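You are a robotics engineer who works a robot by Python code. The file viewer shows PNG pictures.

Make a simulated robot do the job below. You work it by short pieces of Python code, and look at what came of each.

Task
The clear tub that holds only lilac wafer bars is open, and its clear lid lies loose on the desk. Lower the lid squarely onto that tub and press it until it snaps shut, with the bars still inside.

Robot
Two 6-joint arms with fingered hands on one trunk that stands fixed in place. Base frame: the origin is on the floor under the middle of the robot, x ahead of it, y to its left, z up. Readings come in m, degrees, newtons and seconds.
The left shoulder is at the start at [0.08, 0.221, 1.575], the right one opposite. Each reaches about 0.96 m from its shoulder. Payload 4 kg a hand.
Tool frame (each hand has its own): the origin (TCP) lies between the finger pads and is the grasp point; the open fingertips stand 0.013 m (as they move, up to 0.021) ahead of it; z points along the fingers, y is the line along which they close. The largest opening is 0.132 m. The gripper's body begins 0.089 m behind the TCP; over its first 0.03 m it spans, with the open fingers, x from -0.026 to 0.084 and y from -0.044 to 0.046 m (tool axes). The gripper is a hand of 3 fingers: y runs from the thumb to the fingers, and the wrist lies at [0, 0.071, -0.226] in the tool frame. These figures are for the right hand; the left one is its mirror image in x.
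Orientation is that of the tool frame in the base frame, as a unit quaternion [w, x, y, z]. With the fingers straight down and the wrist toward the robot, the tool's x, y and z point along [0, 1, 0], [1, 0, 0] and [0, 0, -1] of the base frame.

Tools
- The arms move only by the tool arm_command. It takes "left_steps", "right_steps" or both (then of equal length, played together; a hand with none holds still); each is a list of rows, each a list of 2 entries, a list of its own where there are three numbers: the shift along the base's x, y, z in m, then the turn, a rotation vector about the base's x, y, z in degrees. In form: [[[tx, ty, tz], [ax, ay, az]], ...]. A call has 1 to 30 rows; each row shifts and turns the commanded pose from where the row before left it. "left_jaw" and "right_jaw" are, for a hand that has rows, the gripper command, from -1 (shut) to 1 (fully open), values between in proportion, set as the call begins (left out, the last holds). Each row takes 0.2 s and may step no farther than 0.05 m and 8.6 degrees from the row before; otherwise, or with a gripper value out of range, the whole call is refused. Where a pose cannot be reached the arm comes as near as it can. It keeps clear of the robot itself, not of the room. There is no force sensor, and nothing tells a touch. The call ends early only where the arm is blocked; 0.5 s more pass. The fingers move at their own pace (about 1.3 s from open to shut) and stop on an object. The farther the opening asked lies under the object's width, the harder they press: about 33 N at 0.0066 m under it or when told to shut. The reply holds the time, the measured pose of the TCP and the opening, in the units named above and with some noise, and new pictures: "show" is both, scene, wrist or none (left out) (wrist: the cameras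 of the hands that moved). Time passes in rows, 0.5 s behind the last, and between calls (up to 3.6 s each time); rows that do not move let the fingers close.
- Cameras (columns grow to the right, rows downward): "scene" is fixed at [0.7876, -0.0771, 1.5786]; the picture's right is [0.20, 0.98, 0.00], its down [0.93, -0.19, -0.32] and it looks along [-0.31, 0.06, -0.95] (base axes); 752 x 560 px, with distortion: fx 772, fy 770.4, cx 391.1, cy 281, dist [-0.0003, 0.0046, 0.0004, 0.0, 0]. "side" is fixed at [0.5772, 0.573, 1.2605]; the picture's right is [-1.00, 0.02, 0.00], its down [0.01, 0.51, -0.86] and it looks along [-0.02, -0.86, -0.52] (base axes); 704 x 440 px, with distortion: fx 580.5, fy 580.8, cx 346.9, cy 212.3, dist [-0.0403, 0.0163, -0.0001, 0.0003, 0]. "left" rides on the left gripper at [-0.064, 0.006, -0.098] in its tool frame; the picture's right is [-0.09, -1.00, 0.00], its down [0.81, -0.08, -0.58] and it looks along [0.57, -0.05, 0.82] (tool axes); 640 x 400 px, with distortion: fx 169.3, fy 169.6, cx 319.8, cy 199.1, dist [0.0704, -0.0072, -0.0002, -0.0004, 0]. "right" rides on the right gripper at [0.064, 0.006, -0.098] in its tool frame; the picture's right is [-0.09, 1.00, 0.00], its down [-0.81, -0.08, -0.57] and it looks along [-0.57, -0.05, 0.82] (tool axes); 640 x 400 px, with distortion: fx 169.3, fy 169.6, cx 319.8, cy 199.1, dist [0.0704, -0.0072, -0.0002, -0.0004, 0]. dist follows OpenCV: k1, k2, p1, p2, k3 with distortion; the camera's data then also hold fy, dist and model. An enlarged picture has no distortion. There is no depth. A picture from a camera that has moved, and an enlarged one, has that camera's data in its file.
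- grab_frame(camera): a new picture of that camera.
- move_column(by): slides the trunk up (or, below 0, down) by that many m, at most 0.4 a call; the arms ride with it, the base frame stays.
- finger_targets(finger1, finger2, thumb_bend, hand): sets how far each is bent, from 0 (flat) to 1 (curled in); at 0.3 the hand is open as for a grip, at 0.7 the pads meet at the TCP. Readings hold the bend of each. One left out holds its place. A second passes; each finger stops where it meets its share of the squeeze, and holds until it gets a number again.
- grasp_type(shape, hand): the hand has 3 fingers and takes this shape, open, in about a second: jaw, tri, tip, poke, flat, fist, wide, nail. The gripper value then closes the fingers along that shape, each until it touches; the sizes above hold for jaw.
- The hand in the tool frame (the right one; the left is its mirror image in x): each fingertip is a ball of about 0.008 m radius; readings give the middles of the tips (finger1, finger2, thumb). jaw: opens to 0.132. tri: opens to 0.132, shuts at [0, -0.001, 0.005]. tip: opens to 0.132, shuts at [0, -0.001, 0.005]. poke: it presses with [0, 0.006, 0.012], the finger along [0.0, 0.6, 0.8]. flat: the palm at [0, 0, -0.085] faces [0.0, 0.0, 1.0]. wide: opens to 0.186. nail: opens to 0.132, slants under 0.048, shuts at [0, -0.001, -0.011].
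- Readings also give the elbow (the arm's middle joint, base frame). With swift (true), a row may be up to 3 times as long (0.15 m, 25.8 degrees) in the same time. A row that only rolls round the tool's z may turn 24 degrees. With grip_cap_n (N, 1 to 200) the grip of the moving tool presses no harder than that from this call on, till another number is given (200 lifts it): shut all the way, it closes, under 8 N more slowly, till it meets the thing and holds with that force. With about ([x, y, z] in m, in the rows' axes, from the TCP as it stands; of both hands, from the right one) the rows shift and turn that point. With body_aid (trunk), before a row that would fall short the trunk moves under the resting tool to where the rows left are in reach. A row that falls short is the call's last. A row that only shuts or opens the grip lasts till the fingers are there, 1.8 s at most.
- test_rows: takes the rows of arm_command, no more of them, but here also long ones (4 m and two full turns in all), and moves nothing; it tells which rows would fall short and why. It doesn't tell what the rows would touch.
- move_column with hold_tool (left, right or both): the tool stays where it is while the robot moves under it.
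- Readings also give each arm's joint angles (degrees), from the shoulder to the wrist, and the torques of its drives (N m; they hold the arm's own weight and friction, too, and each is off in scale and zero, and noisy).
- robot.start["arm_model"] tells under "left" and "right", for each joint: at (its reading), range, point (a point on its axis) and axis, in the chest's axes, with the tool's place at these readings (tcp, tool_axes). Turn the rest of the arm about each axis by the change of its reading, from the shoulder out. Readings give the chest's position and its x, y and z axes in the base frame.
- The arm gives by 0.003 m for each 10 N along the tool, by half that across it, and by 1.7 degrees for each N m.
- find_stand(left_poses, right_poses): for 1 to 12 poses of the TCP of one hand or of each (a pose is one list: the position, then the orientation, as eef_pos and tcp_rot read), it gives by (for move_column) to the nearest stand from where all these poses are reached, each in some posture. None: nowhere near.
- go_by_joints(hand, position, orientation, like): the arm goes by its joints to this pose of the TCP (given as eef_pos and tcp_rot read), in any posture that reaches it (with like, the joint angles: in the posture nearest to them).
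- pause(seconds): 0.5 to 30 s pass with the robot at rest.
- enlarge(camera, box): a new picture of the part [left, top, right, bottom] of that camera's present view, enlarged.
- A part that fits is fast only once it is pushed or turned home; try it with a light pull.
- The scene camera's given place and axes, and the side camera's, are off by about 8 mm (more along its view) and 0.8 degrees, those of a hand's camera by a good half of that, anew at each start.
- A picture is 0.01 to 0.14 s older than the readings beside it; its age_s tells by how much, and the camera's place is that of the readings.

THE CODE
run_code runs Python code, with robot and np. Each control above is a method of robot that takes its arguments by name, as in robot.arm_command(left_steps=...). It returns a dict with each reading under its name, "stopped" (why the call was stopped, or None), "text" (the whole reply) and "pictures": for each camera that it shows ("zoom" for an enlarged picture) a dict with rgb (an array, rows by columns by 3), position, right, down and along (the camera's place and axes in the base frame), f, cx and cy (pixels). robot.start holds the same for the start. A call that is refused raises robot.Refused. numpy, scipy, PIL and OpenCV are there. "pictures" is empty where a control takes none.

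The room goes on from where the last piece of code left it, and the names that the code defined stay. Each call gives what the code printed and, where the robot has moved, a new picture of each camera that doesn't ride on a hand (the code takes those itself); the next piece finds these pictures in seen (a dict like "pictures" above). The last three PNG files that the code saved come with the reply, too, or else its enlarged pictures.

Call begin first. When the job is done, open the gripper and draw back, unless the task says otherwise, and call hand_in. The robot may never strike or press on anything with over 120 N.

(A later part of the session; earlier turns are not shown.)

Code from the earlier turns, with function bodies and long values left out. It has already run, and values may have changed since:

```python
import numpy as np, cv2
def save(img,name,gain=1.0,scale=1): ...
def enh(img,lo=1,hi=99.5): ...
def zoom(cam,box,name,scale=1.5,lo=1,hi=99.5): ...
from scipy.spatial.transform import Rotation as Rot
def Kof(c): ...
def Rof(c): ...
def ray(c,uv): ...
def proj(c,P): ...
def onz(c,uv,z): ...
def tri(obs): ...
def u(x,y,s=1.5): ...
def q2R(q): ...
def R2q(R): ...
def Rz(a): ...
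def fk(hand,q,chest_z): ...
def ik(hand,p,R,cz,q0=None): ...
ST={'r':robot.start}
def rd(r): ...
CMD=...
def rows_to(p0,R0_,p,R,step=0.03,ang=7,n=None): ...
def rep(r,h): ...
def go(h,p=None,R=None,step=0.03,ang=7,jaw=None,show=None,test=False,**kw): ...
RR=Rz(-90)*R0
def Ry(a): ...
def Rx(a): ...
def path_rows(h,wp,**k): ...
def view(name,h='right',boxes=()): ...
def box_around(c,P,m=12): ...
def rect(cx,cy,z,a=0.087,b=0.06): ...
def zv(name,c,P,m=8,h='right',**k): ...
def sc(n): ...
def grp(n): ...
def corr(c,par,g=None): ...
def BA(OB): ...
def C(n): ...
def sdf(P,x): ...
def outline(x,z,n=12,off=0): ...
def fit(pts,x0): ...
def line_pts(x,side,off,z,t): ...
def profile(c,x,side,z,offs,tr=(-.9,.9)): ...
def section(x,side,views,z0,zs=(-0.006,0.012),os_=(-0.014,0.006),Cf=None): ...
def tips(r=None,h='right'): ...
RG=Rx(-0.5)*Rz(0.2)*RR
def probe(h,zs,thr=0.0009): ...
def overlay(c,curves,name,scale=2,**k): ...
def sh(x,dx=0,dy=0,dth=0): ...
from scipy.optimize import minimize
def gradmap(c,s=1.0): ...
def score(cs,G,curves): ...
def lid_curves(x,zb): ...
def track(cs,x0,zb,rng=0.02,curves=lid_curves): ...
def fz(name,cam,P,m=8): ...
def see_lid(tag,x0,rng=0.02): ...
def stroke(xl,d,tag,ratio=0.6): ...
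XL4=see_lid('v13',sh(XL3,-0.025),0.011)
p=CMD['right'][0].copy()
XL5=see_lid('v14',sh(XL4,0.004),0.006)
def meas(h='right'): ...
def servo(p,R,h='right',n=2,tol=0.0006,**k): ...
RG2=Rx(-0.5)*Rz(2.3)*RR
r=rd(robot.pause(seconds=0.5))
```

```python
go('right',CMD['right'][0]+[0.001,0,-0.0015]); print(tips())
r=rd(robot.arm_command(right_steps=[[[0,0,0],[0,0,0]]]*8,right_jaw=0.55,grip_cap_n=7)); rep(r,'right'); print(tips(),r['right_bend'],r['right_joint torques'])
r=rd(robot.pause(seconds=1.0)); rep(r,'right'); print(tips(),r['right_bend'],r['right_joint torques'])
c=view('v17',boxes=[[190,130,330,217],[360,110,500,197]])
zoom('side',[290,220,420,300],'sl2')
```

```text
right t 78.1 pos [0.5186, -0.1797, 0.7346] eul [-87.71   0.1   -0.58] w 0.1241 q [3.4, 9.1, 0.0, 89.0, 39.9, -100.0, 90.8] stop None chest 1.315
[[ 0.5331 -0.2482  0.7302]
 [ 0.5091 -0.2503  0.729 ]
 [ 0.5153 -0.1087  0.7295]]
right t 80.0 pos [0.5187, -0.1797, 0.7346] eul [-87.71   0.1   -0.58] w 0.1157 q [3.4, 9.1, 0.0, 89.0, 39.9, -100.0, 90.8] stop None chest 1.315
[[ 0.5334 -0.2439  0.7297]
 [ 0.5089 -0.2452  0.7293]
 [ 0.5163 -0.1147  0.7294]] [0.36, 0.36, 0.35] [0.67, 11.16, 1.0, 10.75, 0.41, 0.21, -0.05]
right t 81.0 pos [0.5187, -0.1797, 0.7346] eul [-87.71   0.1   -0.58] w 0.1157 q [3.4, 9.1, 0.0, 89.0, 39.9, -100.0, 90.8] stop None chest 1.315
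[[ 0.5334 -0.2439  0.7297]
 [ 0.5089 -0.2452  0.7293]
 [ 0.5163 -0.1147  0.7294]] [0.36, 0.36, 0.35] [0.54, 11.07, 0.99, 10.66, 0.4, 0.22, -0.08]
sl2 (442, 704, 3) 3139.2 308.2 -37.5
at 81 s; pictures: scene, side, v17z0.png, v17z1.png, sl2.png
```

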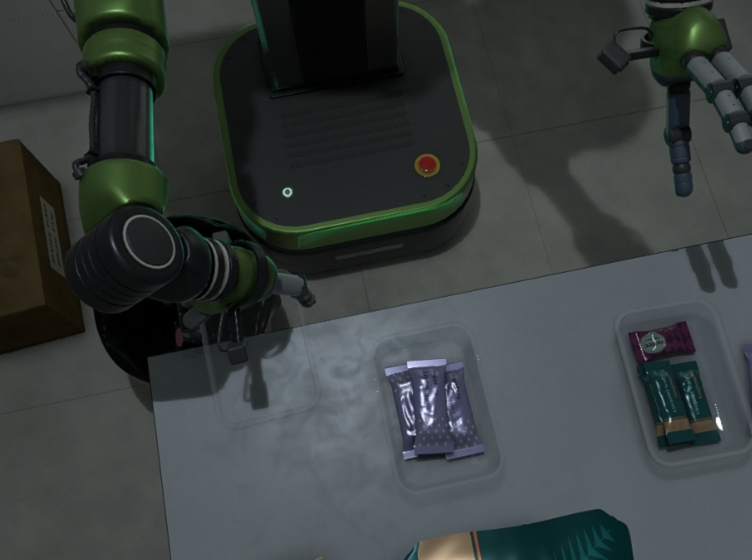

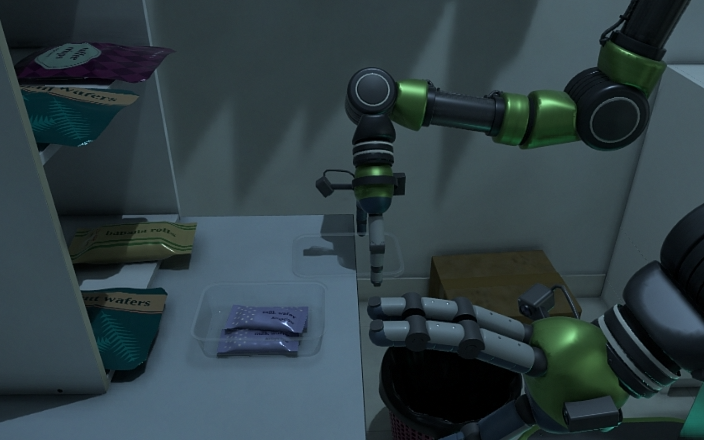

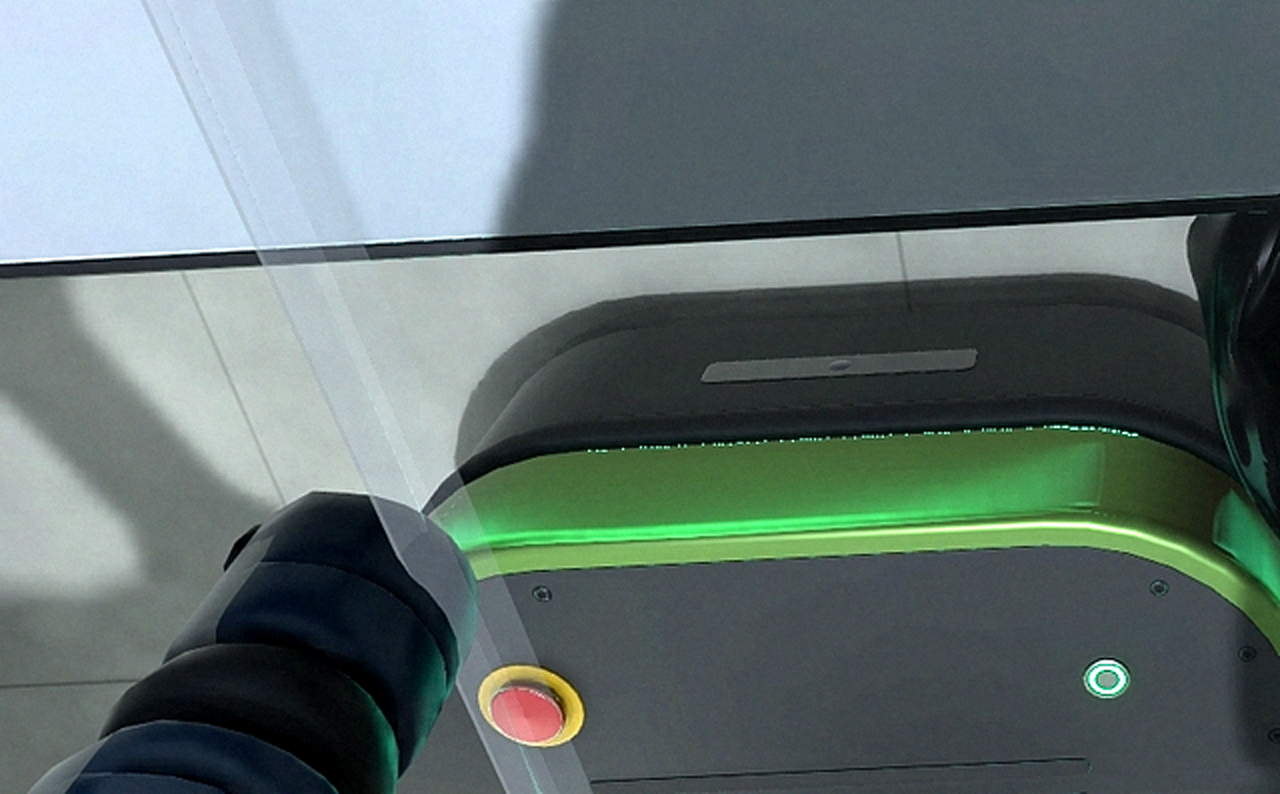

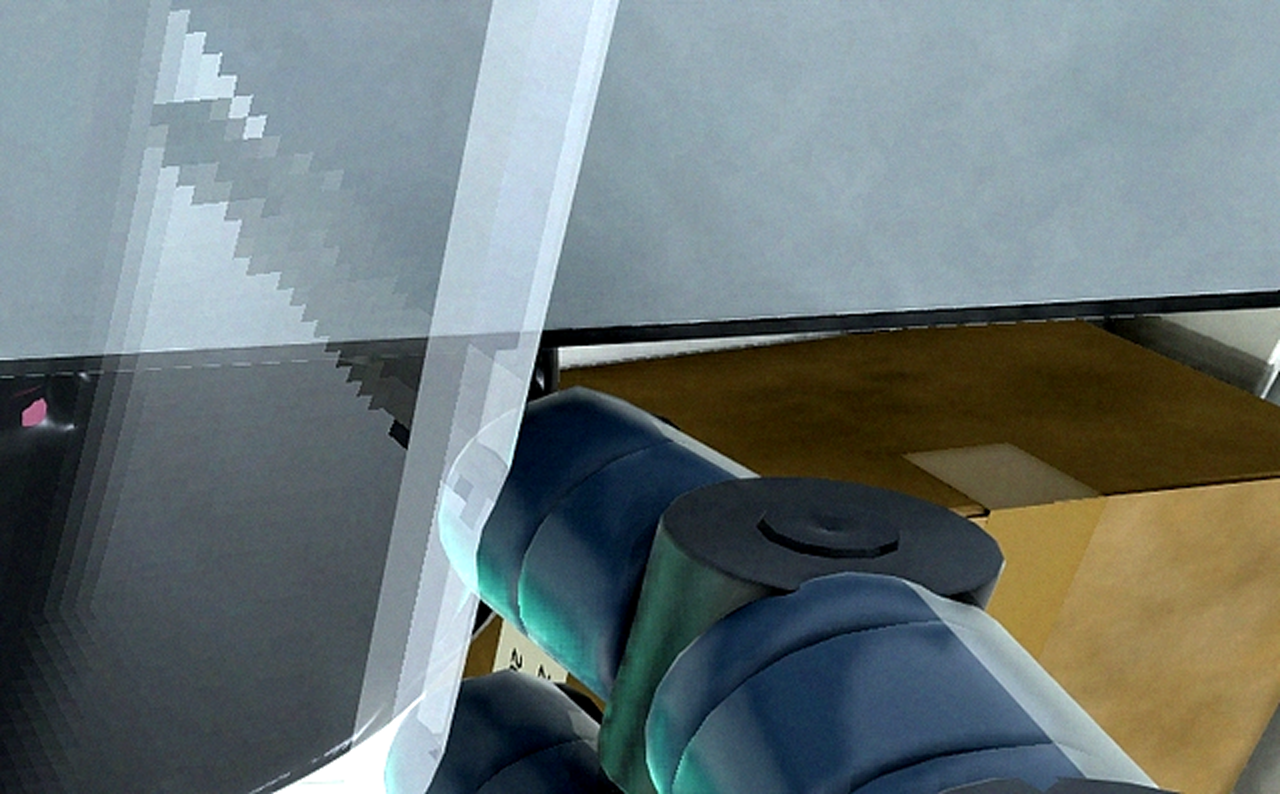

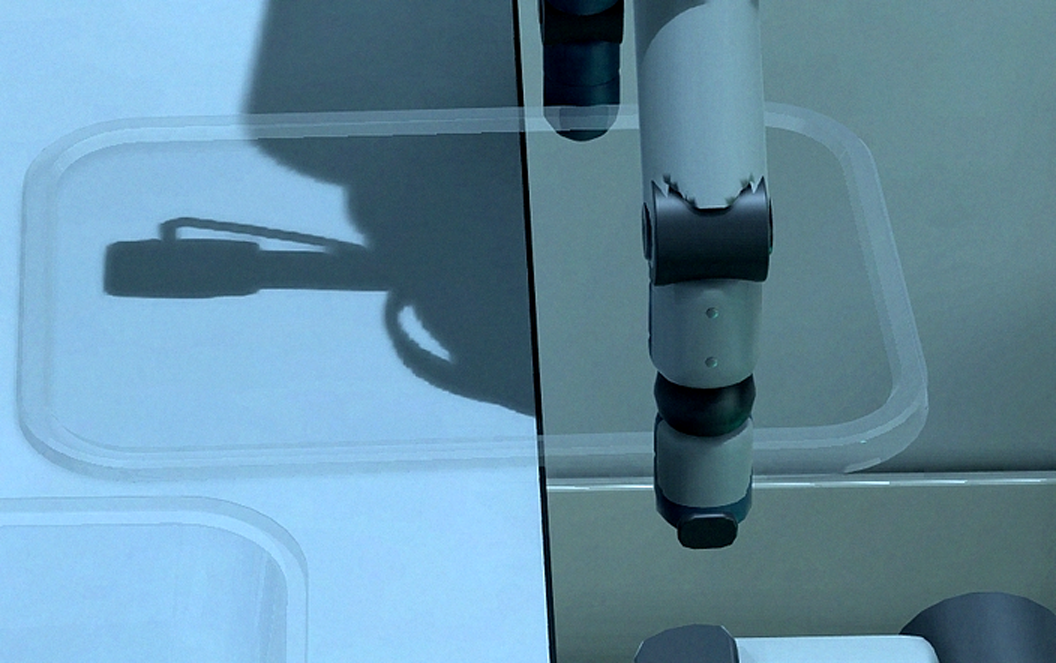

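```python
r=rd(robot.arm_command(right_steps=[[[0,0,0],[0,0,0]]]*2,right_jaw=0.55,grip_cap_n=12)); rep(r,'right'); print(tips())
go('right',CMD['right'][0]+[0.001,0,0.015],step=0.003); print(tips())
c=view('v18')
zoom('side',[280,210,420,295],'sl2')
```

```text
right t 81.5 pos [0.5187, -0.1796, 0.7346] eul [-87.71   0.1   -0.58] w 0.1152 q [3.4, 9.1, 0.0, 89.0, 39.9, -100.0, 90.8] stop None chest 1.315
[[ 0.5332 -0.2435  0.7287]
 [ 0.5105 -0.2445  0.73  ]
 [ 0.5163 -0.1146  0.7294]]
right t 83.2 pos [0.5201, -0.179, 0.7492] eul [-87.71   0.1   -0.58] w 0.114 q [3.5, 9.5, 0.0, 90.9, 40.2, -101.7, 92.3] stop None chest 1.315
[[ 0.5345 -0.2423  0.7452]
 [ 0.5119 -0.2439  0.7446]
 [ 0.5172 -0.1132  0.7448]]
sl2 (442, 704, 3) 2914.8 336.5 18.6
at 83 s; pictures: scene, side, v18.png, sl2.png
```

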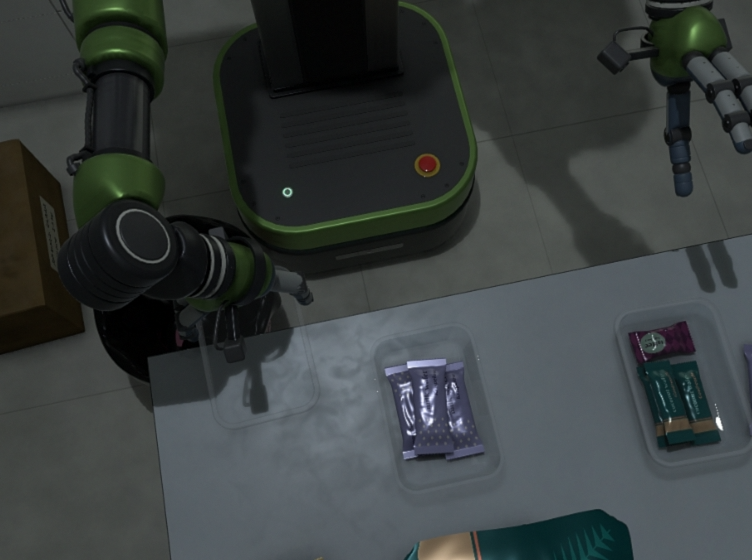

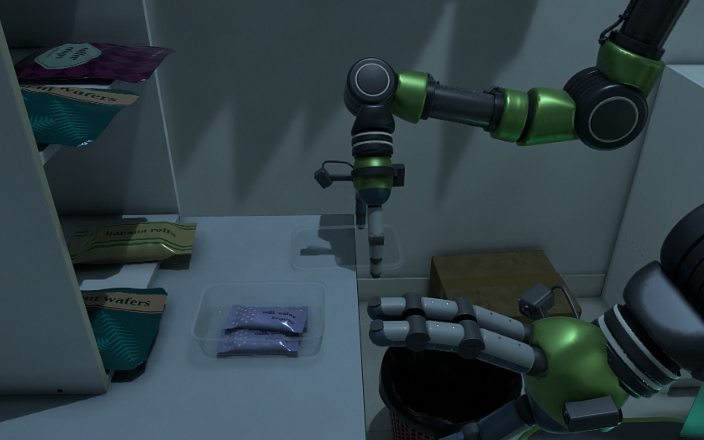

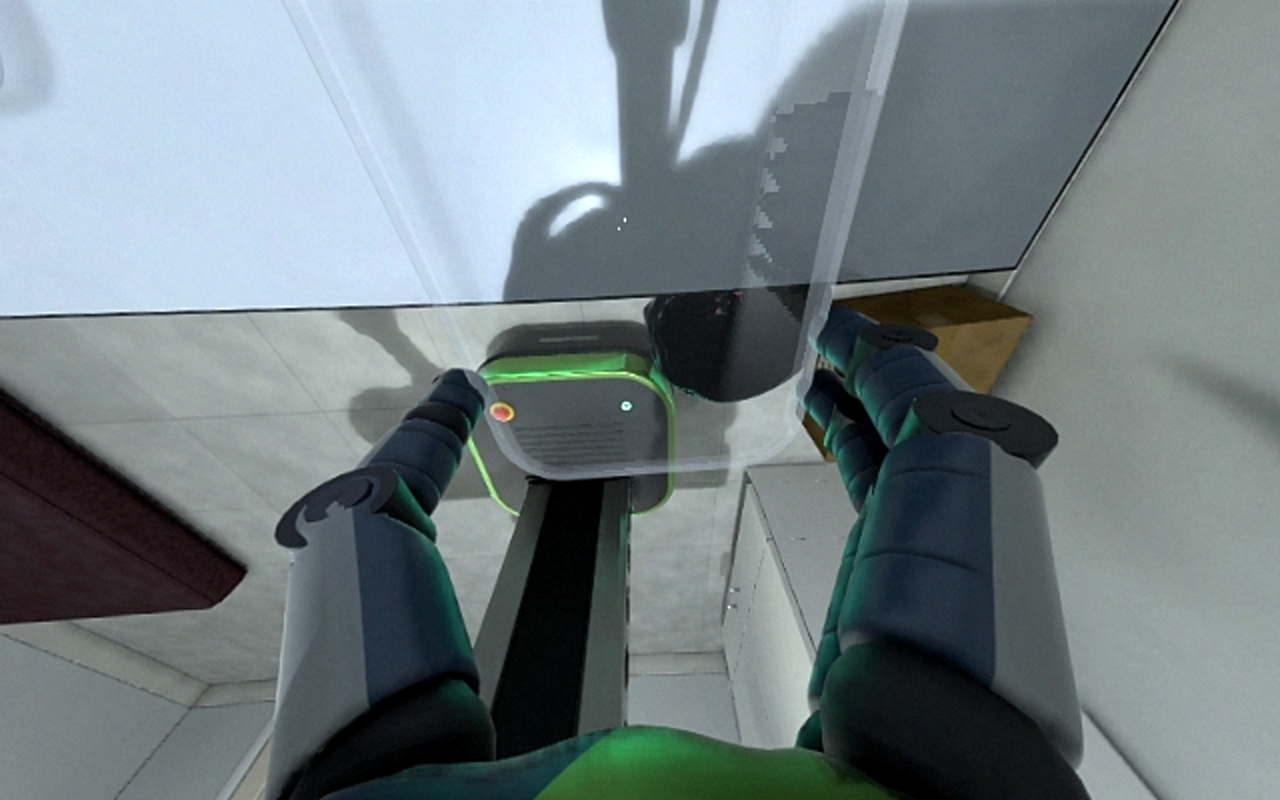

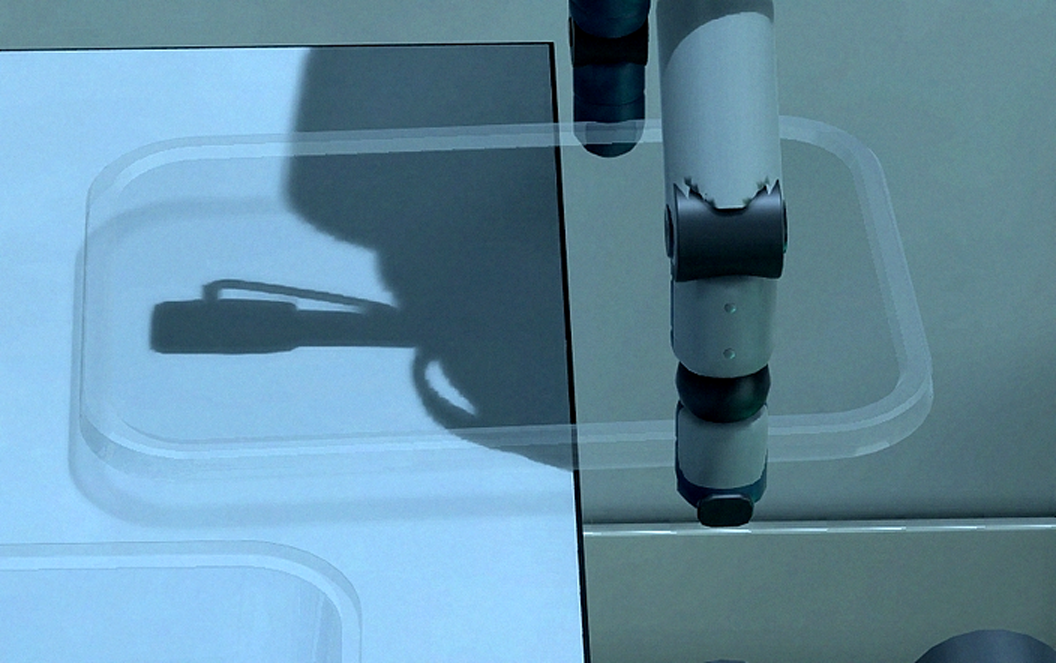

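```python
RP=Rz(-2.6)*CMD['right'][1]
go('right',[0.60,-0.178,0.765],RP,step=0.008)
go('right',[0.625,-0.16,0.81],RP,step=0.008)
go('right',[0.632,-0.001,0.81],RP,step=0.012)
r=rd(robot.pause(seconds=0.5)); rep(r,'right'); print(tips())
c=view('v19')
P=np.vstack([rect(0.67,0,0.81),rect(0.67,0,0.765)])
zv('v19l',c,P,m=2); b=fz('sc19','scene',P); d=fz('si19','side',P)
```

```text
right t 85.9 pos [0.5972, -0.1787, 0.7679] eul [-90.23  -0.11  -0.23] w 0.114 q [3.0, 21.4, 0.0, 77.4, 40.1, -98.5, 93.5] stop None chest 1.3142
right t 87.8 pos [0.6221, -0.1612, 0.8123] eul [-90.23  -0.11  -0.23] w 0.114 q [1.0, 26.2, 0.0, 77.6, 40.6, -101.0, 98.2] stop None chest 1.3142
right t 91.1 pos [0.6296, -0.0013, 0.813] eul [-90.11  -0.11  -0.34] w 0.114 q [-15.4, 30.8, 0.0, 70.1, 37.9, -88.6, 108.9] stop None chest 1.3152
right t 91.6 pos [0.6295, -0.0012, 0.813] eul [-90.11  -0.11  -0.34] w 0.114 q [-15.4, 30.8, 0.0, 70.1, 37.9, -88.6, 108.9] stop None chest 1.3152
[[ 0.6413 -0.0651  0.8088]
 [ 0.6186 -0.0657  0.8081]
 [ 0.6293  0.0647  0.8089]]
at 92 s; pictures: scene, side, v19l.png, sc19.png, si19.png
```

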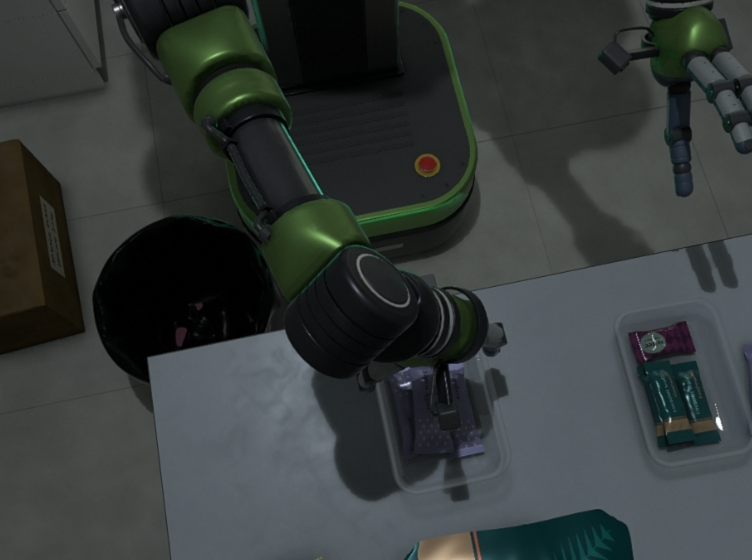

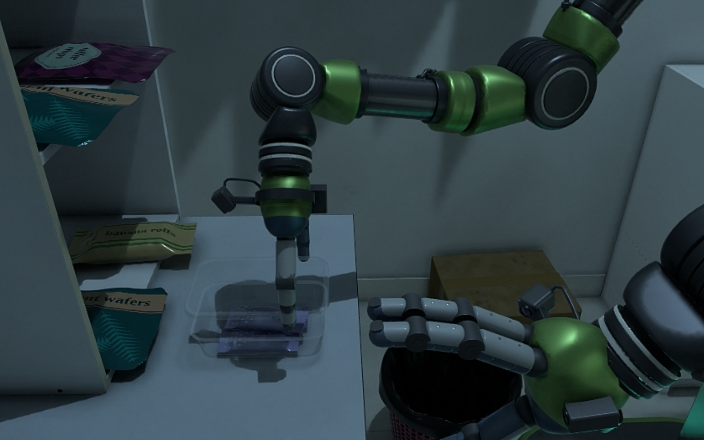

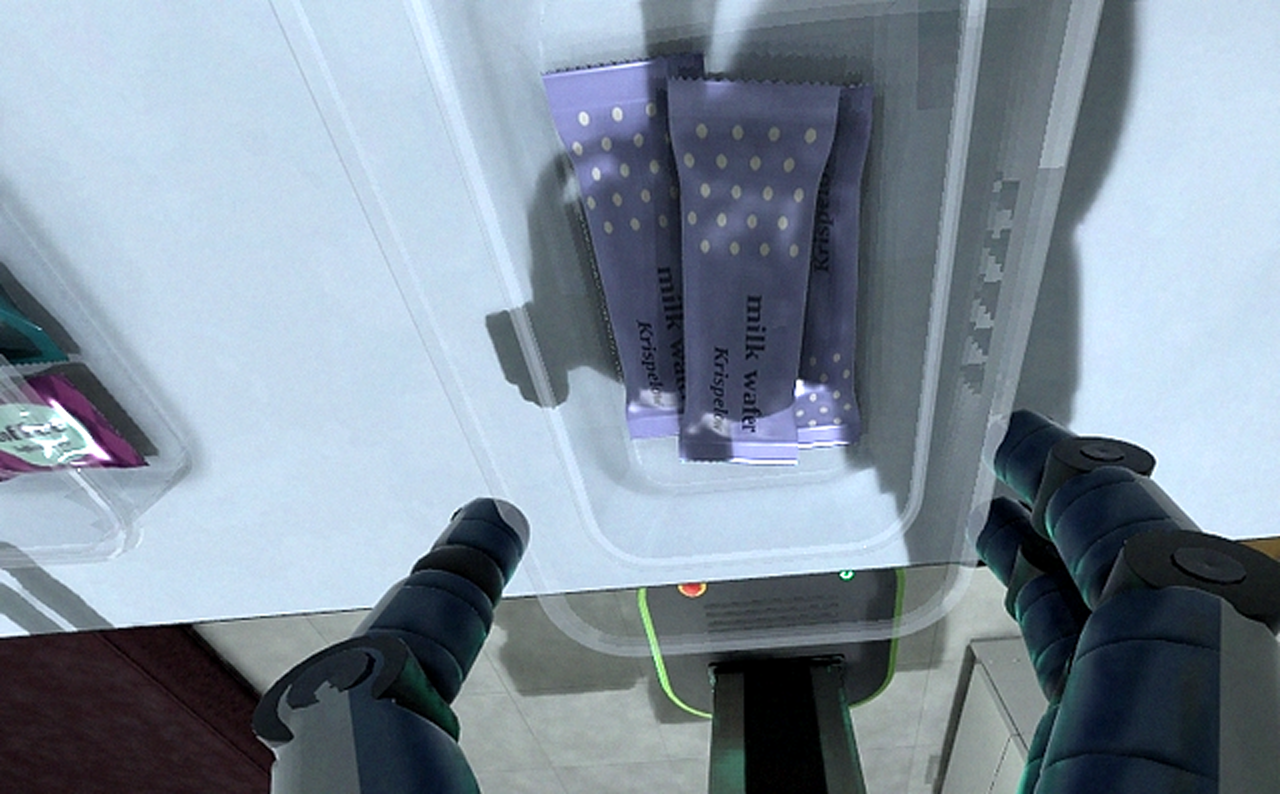

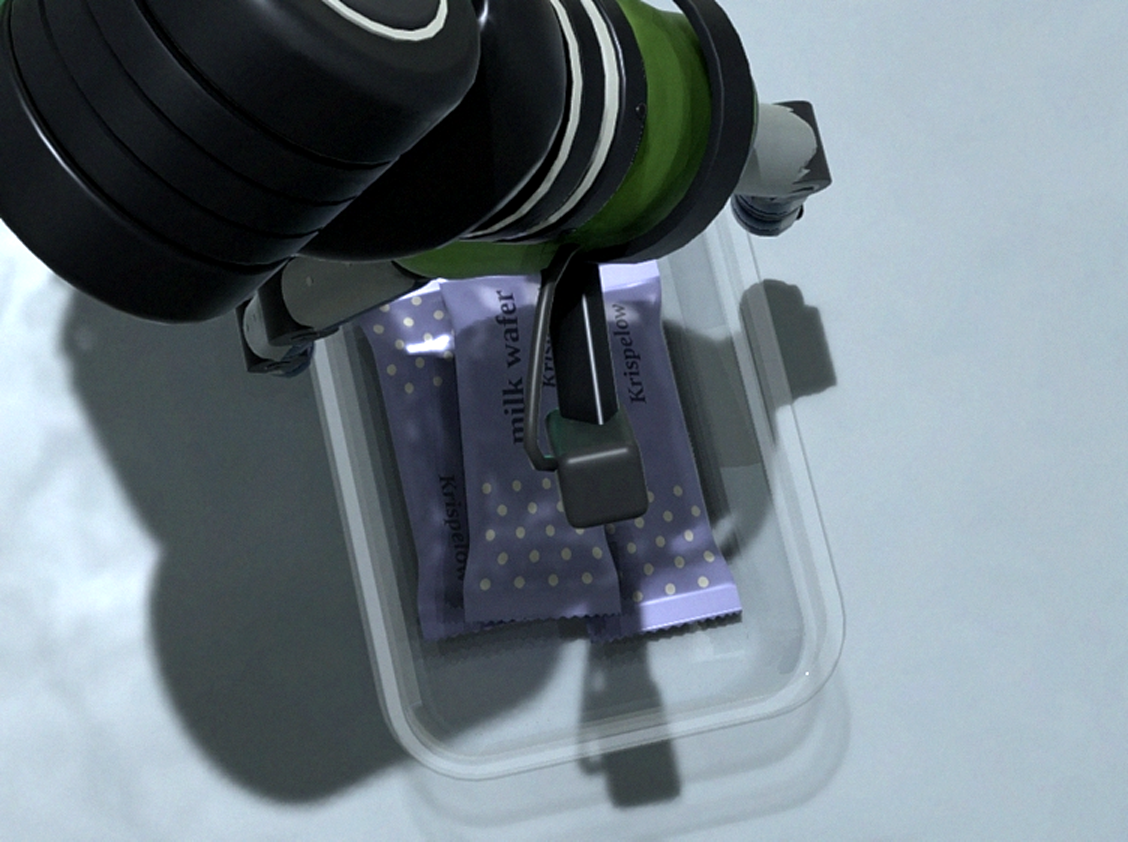

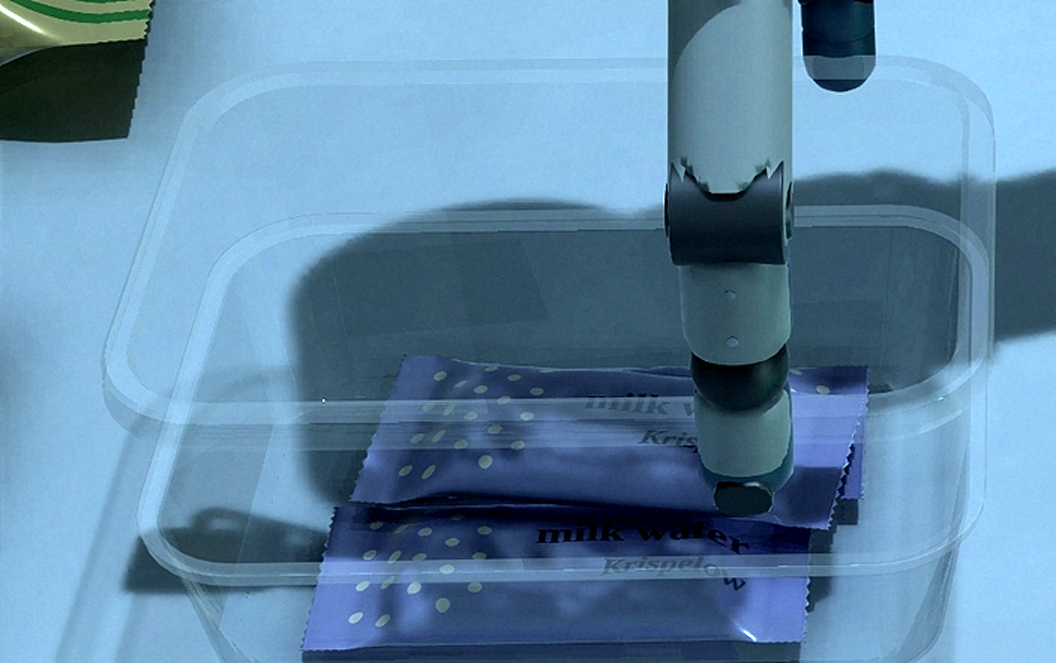

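```python
X0=np.array([0,0,0,0.085,0.0583,0.024]); 
LIDC=[outline(X0,-0.0004,n=8,off=0),outline(X0,-0.0027,n=8,off=-0.0066),outline(X0,0,n=8,off=-0.0051)]
XT_=np.array([0,0,0,0.0838,0.0571,0.023])
TUBC=[outline(XT_,0,n=8,off=0),outline(XT_,-0.0030,n=8,off=-0.0037),outline(XT_,-0.0003,n=8,off=-0.0043)]
def place(cur,v): 
    R=Rot.from_euler('zyx',v[3:6],degrees=True); return [R.apply(P)+np.array(v[:3])/1000 for P in cur]
def fit6(cs,cur,v0,spread=(2,2,2,1,1,.5),n=12,fix=()):
    G=[gradmap(c,1.5) for c in cs]; G1=[gradmap(c,0.9) for c in cs]; rs=np.random.RandomState(0); out=[]; v0=np.array(v0,float)
    free=[i for i in range(6) if i not in fix]; sp=np.array(spread)[free]
    def full(w): v=v0.copy(); v[free]=w; return v
    for i in range(n):
        s0=v0[free]+(rs.uniform(-1,1,len(free))*sp if i else 0)
        for g,d in((G,0.8),(G1,0.3)):
            r=minimize(lambda w:-score(cs,g,place(cur,full(w))),s0,method='Nelder-Mead',options=dict(initial_simplex=np.vstack([s0,s0+np.diag(np.array([1,1,1,.6,.6,.6])[free])*d]),xatol=0.03,fatol=0.01,maxfev=220)); s0=r.x
        out.append((r.fun,full(r.x)))
    out.sort(key=lambda a:a[0])
    for f,v in out[:4]: print(round(-f,1),v.round(2))
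    return out[0][1]
VT=fit6([C('t0'),C('st0'),C('v2tub'),C('v3tub')],TUBC,[670,0.3,772.8,0,0,0],spread=(1,1,1,.5,.3,.3),n=6,fix=(4,5))
cs=[C('v19l'),C('sc19'),C('si19')]
VL=fit6(cs,LIDC,[670,0.3,812,0,0,0])
for c,nm,s in zip(cs,('o1','o2','o3'),(2,1.5,1.5)): overlay(c,[(place(LIDC,VL)[0],(255,0,0)),(place(TUBC,VT)[0],(255,255,0))],nm,s)
```

```text
109.4 [669.66   0.16 772.54   0.34   0.     0.  ]
109.4 [669.66   0.17 772.53   0.34   0.     0.  ]
109.4 [669.64   0.17 772.55   0.34   0.     0.  ]
109.4 [669.66   0.16 772.54   0.33   0.     0.  ]
54.8 [669.91   0.39 812.5    0.11  -0.04  -0.21]
54.8 [669.91   0.39 812.5    0.12  -0.05  -0.2 ]
54.8 [669.92   0.37 812.48   0.13  -0.06  -0.22]
54.8 [669.9    0.39 812.5    0.11  -0.03  -0.2 ]
at 92 s; pictures: o1.png, o2.png, o3.png
```

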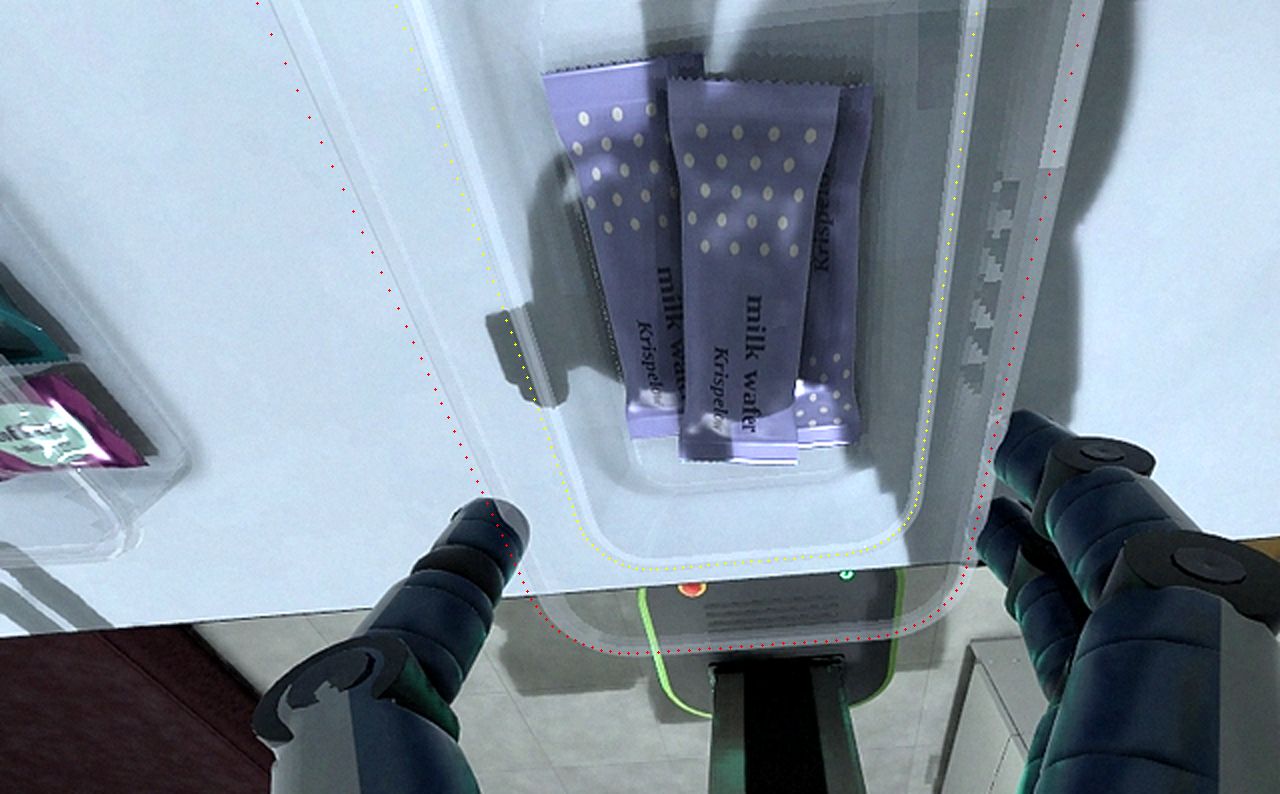

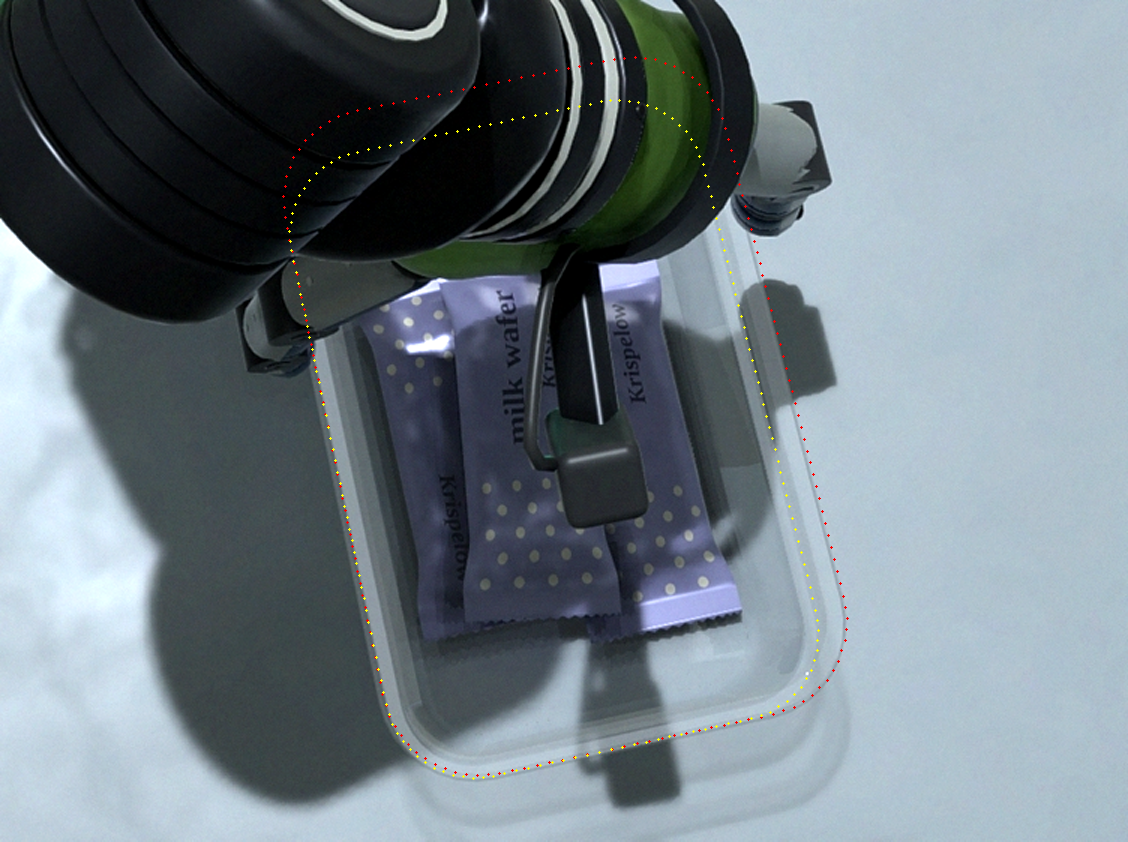

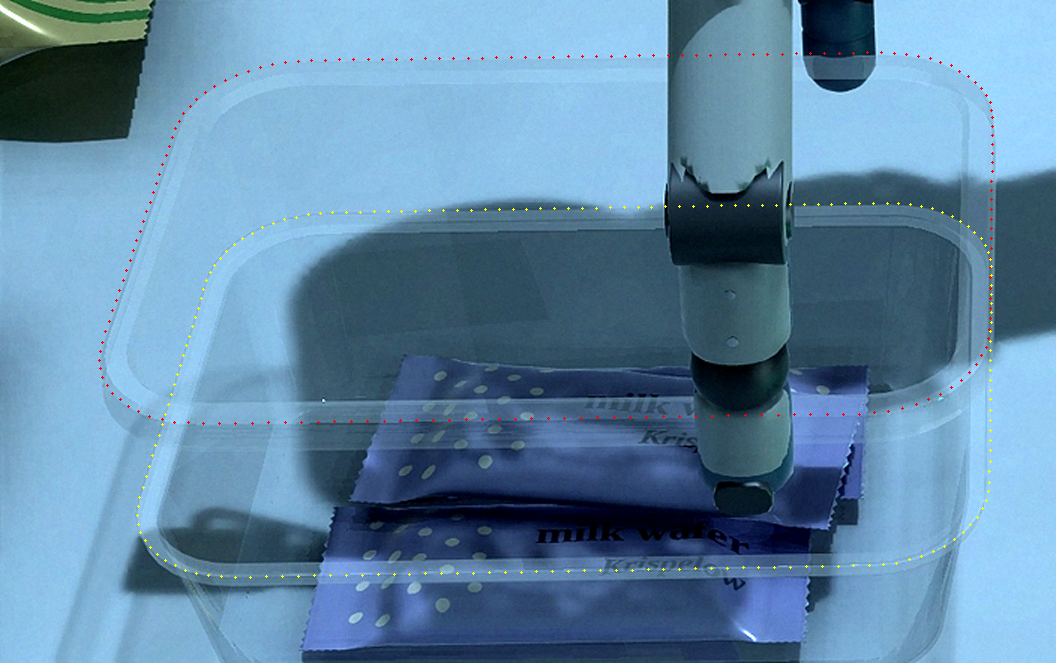

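```python
go('right',CMD['right'][0]+[0,0,-0.026],Rz(0.2)*CMD['right'][1],step=0.004)
r=rd(robot.pause(seconds=0.4)); rep(r,'right'); print(tips())
def see6(tag,v0,hand=True,**k):
    P=np.vstack([rect(v0[0]/1000,v0[1]/1000,v0[2]/1000),rect(0.67,0,0.765)]); cs=[]
    if hand:
        c=view(tag); zv(tag+'l',c,P,m=2); cs.append(C(tag+'l'))
    cs+=[fz('sc'+tag,'scene',P),fz('si'+tag,'side',P)]
    v=fit6(cs,LIDC,v0,**k)
    for c,nm in zip(cs,('o1','o2','o3')): overlay(c,[(place(LIDC,v)[0],(255,0,0)),(place(TUBC,VT)[0],(255,255,0))],nm,2 if c['cam']=='right' else 1.5)
    return v,cs
v0=VL.copy(); v0[:3]+=(meas()[0]-[0.6295,-0.0012,0.813])*1000; print(v0)
VL2,cs=see6('v20',v0,spread=(1,1,1,.5,.5,.3),n=6)
```

```text
right t 93.4 pos [0.6296, -0.0018, 0.7854] eul [-90.11  -0.11  -0.34] w 0.114 q [-15.4, 30.7, 0.0, 66.1, 38.0, -85.3, 106.3] stop None chest 1.3152
Traceback (most recent call last):
  File "code37", line 2, in <module>
    r=rd(robot.pause(seconds=0.4)); rep(r,'right'); print(tips())
         ~~~~~~~~~~~^^^^^^^^^^^^^
Refused: 0.4 is not a number from 0.5 to 30
at 93 s; pictures: scene, side
```

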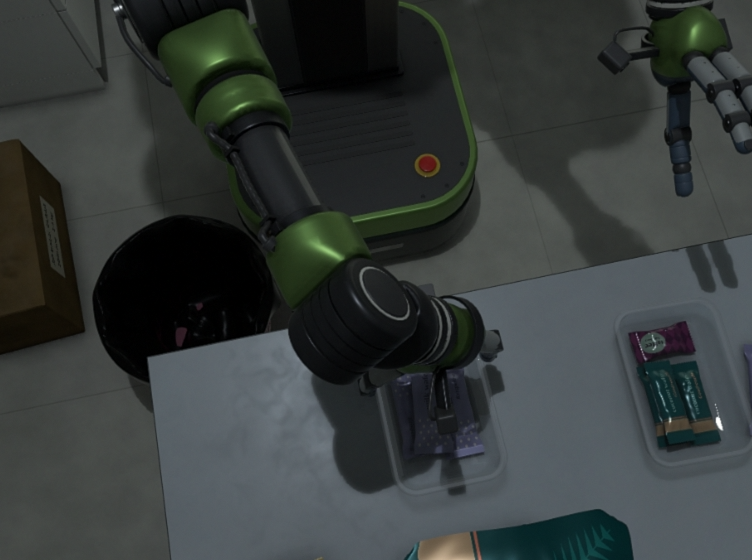

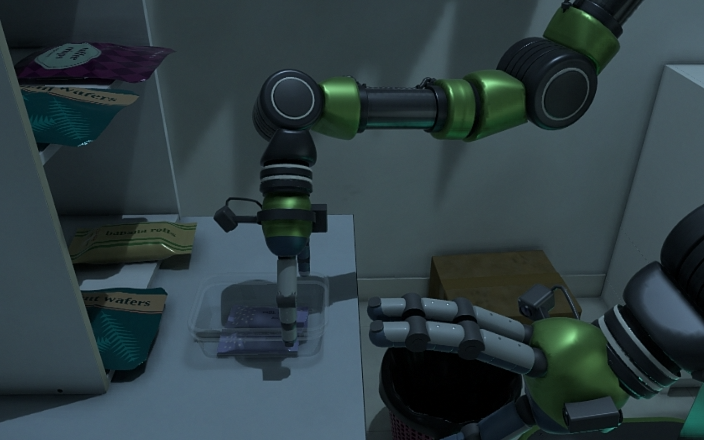

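```python
def see6(tag,v0,hand=True,**k):
    P=np.vstack([rect(v0[0]/1000,v0[1]/1000,v0[2]/1000),rect(0.67,0,0.765)]); cs=[]
    if hand:
        c=view(tag); zv(tag+'l',c,P,m=2); cs.append(C(tag+'l'))
    cs+=[fz('sc'+tag,'scene',P),fz('si'+tag,'side',P)]
    v=fit6(cs,LIDC,v0,**k)
    for c,nm in zip(cs,('o1','o2','o3')): overlay(c,[(place(LIDC,v)[0],(255,0,0)),(place(TUBC,VT)[0],(255,255,0))],nm,2 if c['cam']=='right' else 1.5)
    return v,cs
v0=VL.copy(); v0[:3]+=(meas()[0]-[0.6295,-0.0012,0.813])*1000; print(v0,tips())
VL2,cs=see6('v20',v0,spread=(1,1,1,.5,.5,.3),n=6)
```

```text
[670.0057  -0.2093 784.9003   0.1146  -0.0394  -0.2079] [[ 0.6414 -0.0657  0.7812]
 [ 0.6187 -0.0663  0.7805]
 [ 0.6294  0.0641  0.7813]]
60.8 [670.12   0.16 786.9    0.12  -0.29  -0.1 ]
60.8 [670.12   0.16 786.9    0.12  -0.29  -0.11]
60.8 [670.11   0.16 786.91   0.12  -0.28  -0.1 ]
60.8 [670.11   0.17 786.91   0.1   -0.32  -0.1 ]
at 93 s; pictures: o1.png, o2.png, o3.png
```

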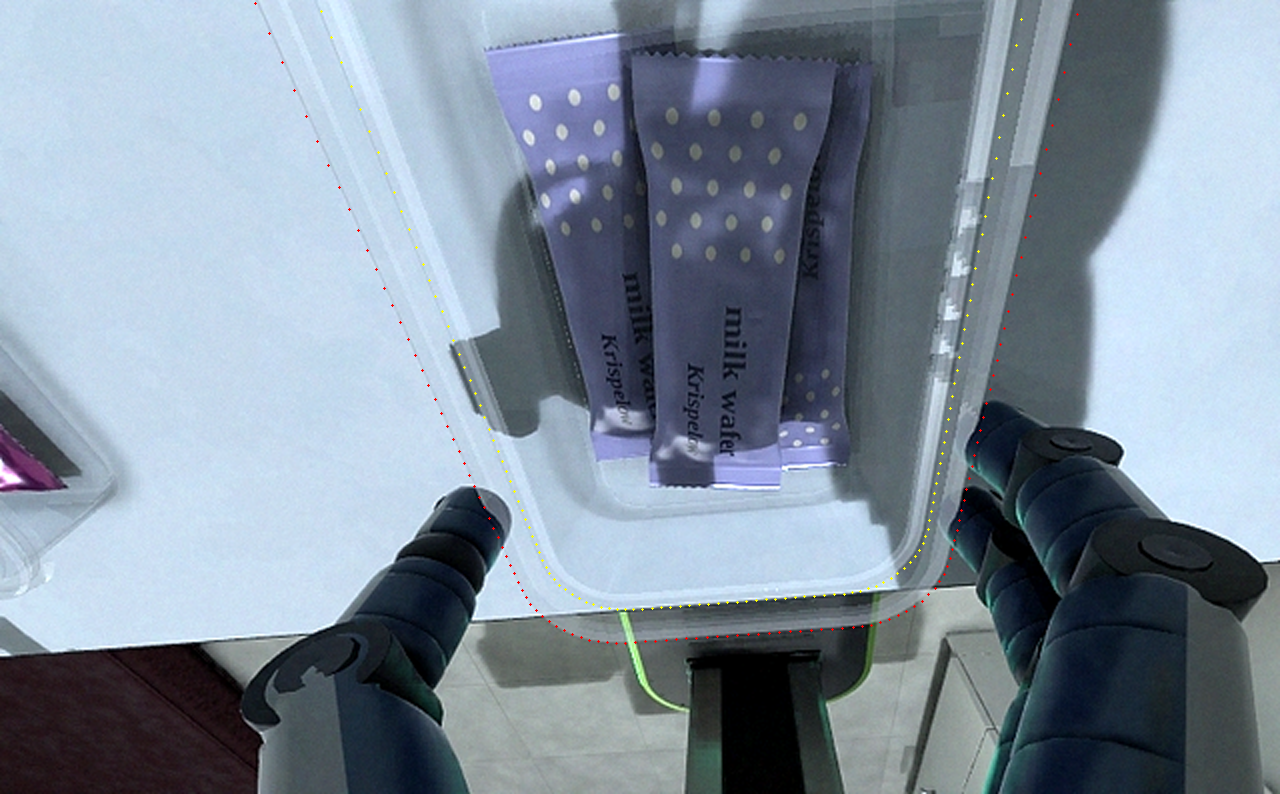

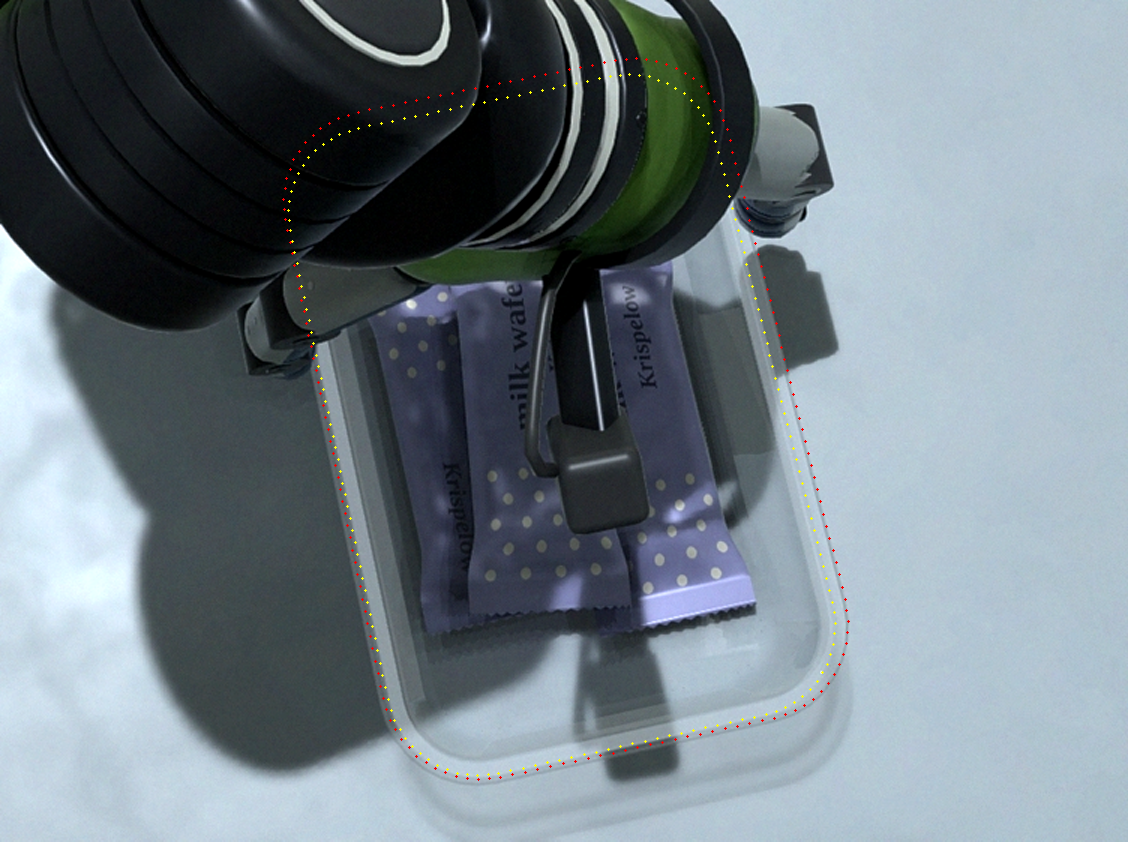

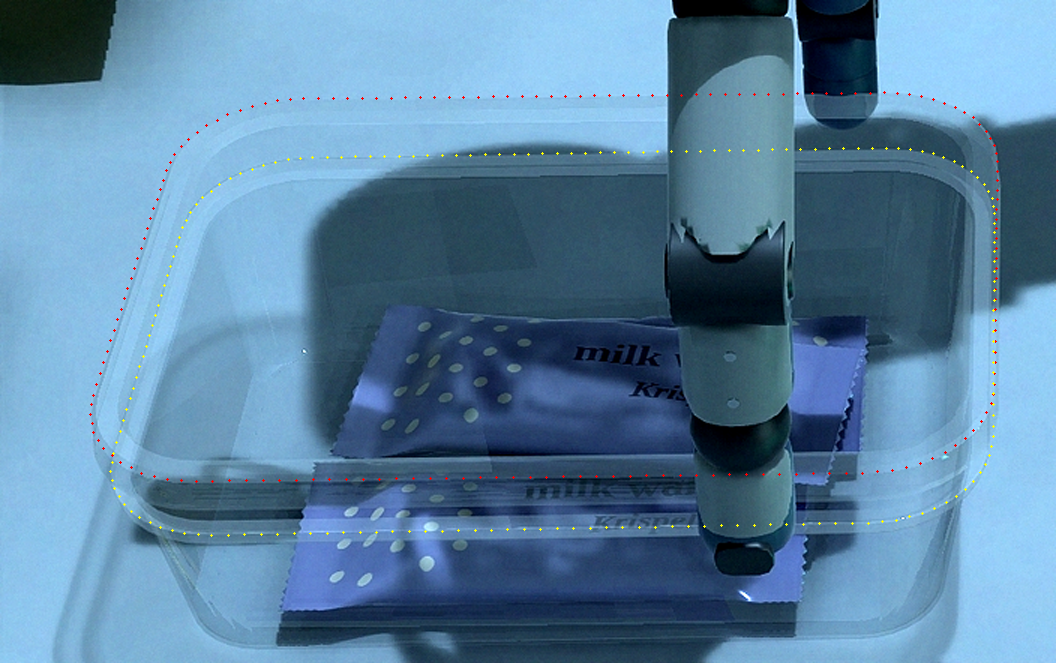

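```python
z0=CMD['right'][0][2]
go('right',CMD['right'][0]+[-0.0003,0,-0.006],step=0.002); print(tips(),ST['r']['right_joint torques'])
probe('right',CMD['right'][0][2]-np.array([0.002,0.004,0.0055]),thr=0.0015)
v0=VL2.copy(); v0[2]=776
VL3,cs=see6('v21',v0,spread=(1,1,1,.5,.5,.3),n=6)
```

```text
right t 94.4 pos [0.6283, -0.0011, 0.7812] eul [-90.11  -0.11  -0.34] w 0.114 q [-15.4, 30.5, 0.0, 65.3, 38.1, -84.6, 105.7] stop None chest 1.3152
[[ 0.6401 -0.065   0.777 ]
 [ 0.6174 -0.0656  0.7763]
 [ 0.6281  0.0648  0.7771]] [0.29, 17.37, 1.19, 10.83, 0.34, 0.5, -0.07]
0.776 [0.6294, -0.0003, 0.7778] lag -1.4 tipz [0.7736 0.7729 0.7737] w 0.114 [0.25, 17.28, 0.98, 10.71, 0.37, 0.5, -0.09] None
0.774 [0.6307, -0.0007, 0.7762] lag -1.0 tipz [0.772  0.7713 0.7721] w 0.114 [0.97, 17.48, 0.68, 10.74, 0.39, 0.44, -0.06] None
0.7725 [0.6295, 0.0001, 0.7757] lag -0.0 tipz [0.7715 0.7708 0.7716] w 0.1139 [0.3, 17.03, 0.79, 10.29, 0.35, 0.47, 0.02] None
62.5 [669.97  -0.16 775.51   0.21  -0.16   0.23]
62.1 [669.99  -0.07 775.82   0.19  -0.18  -0.23]
61.2 [669.85  -0.34 776.22  -0.02   0.21   0.54]
61.2 [669.88  -0.3  776.23   0.03   0.22   0.52]
at 96 s; pictures: scene, side, o1.png, o2.png, o3.png
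```

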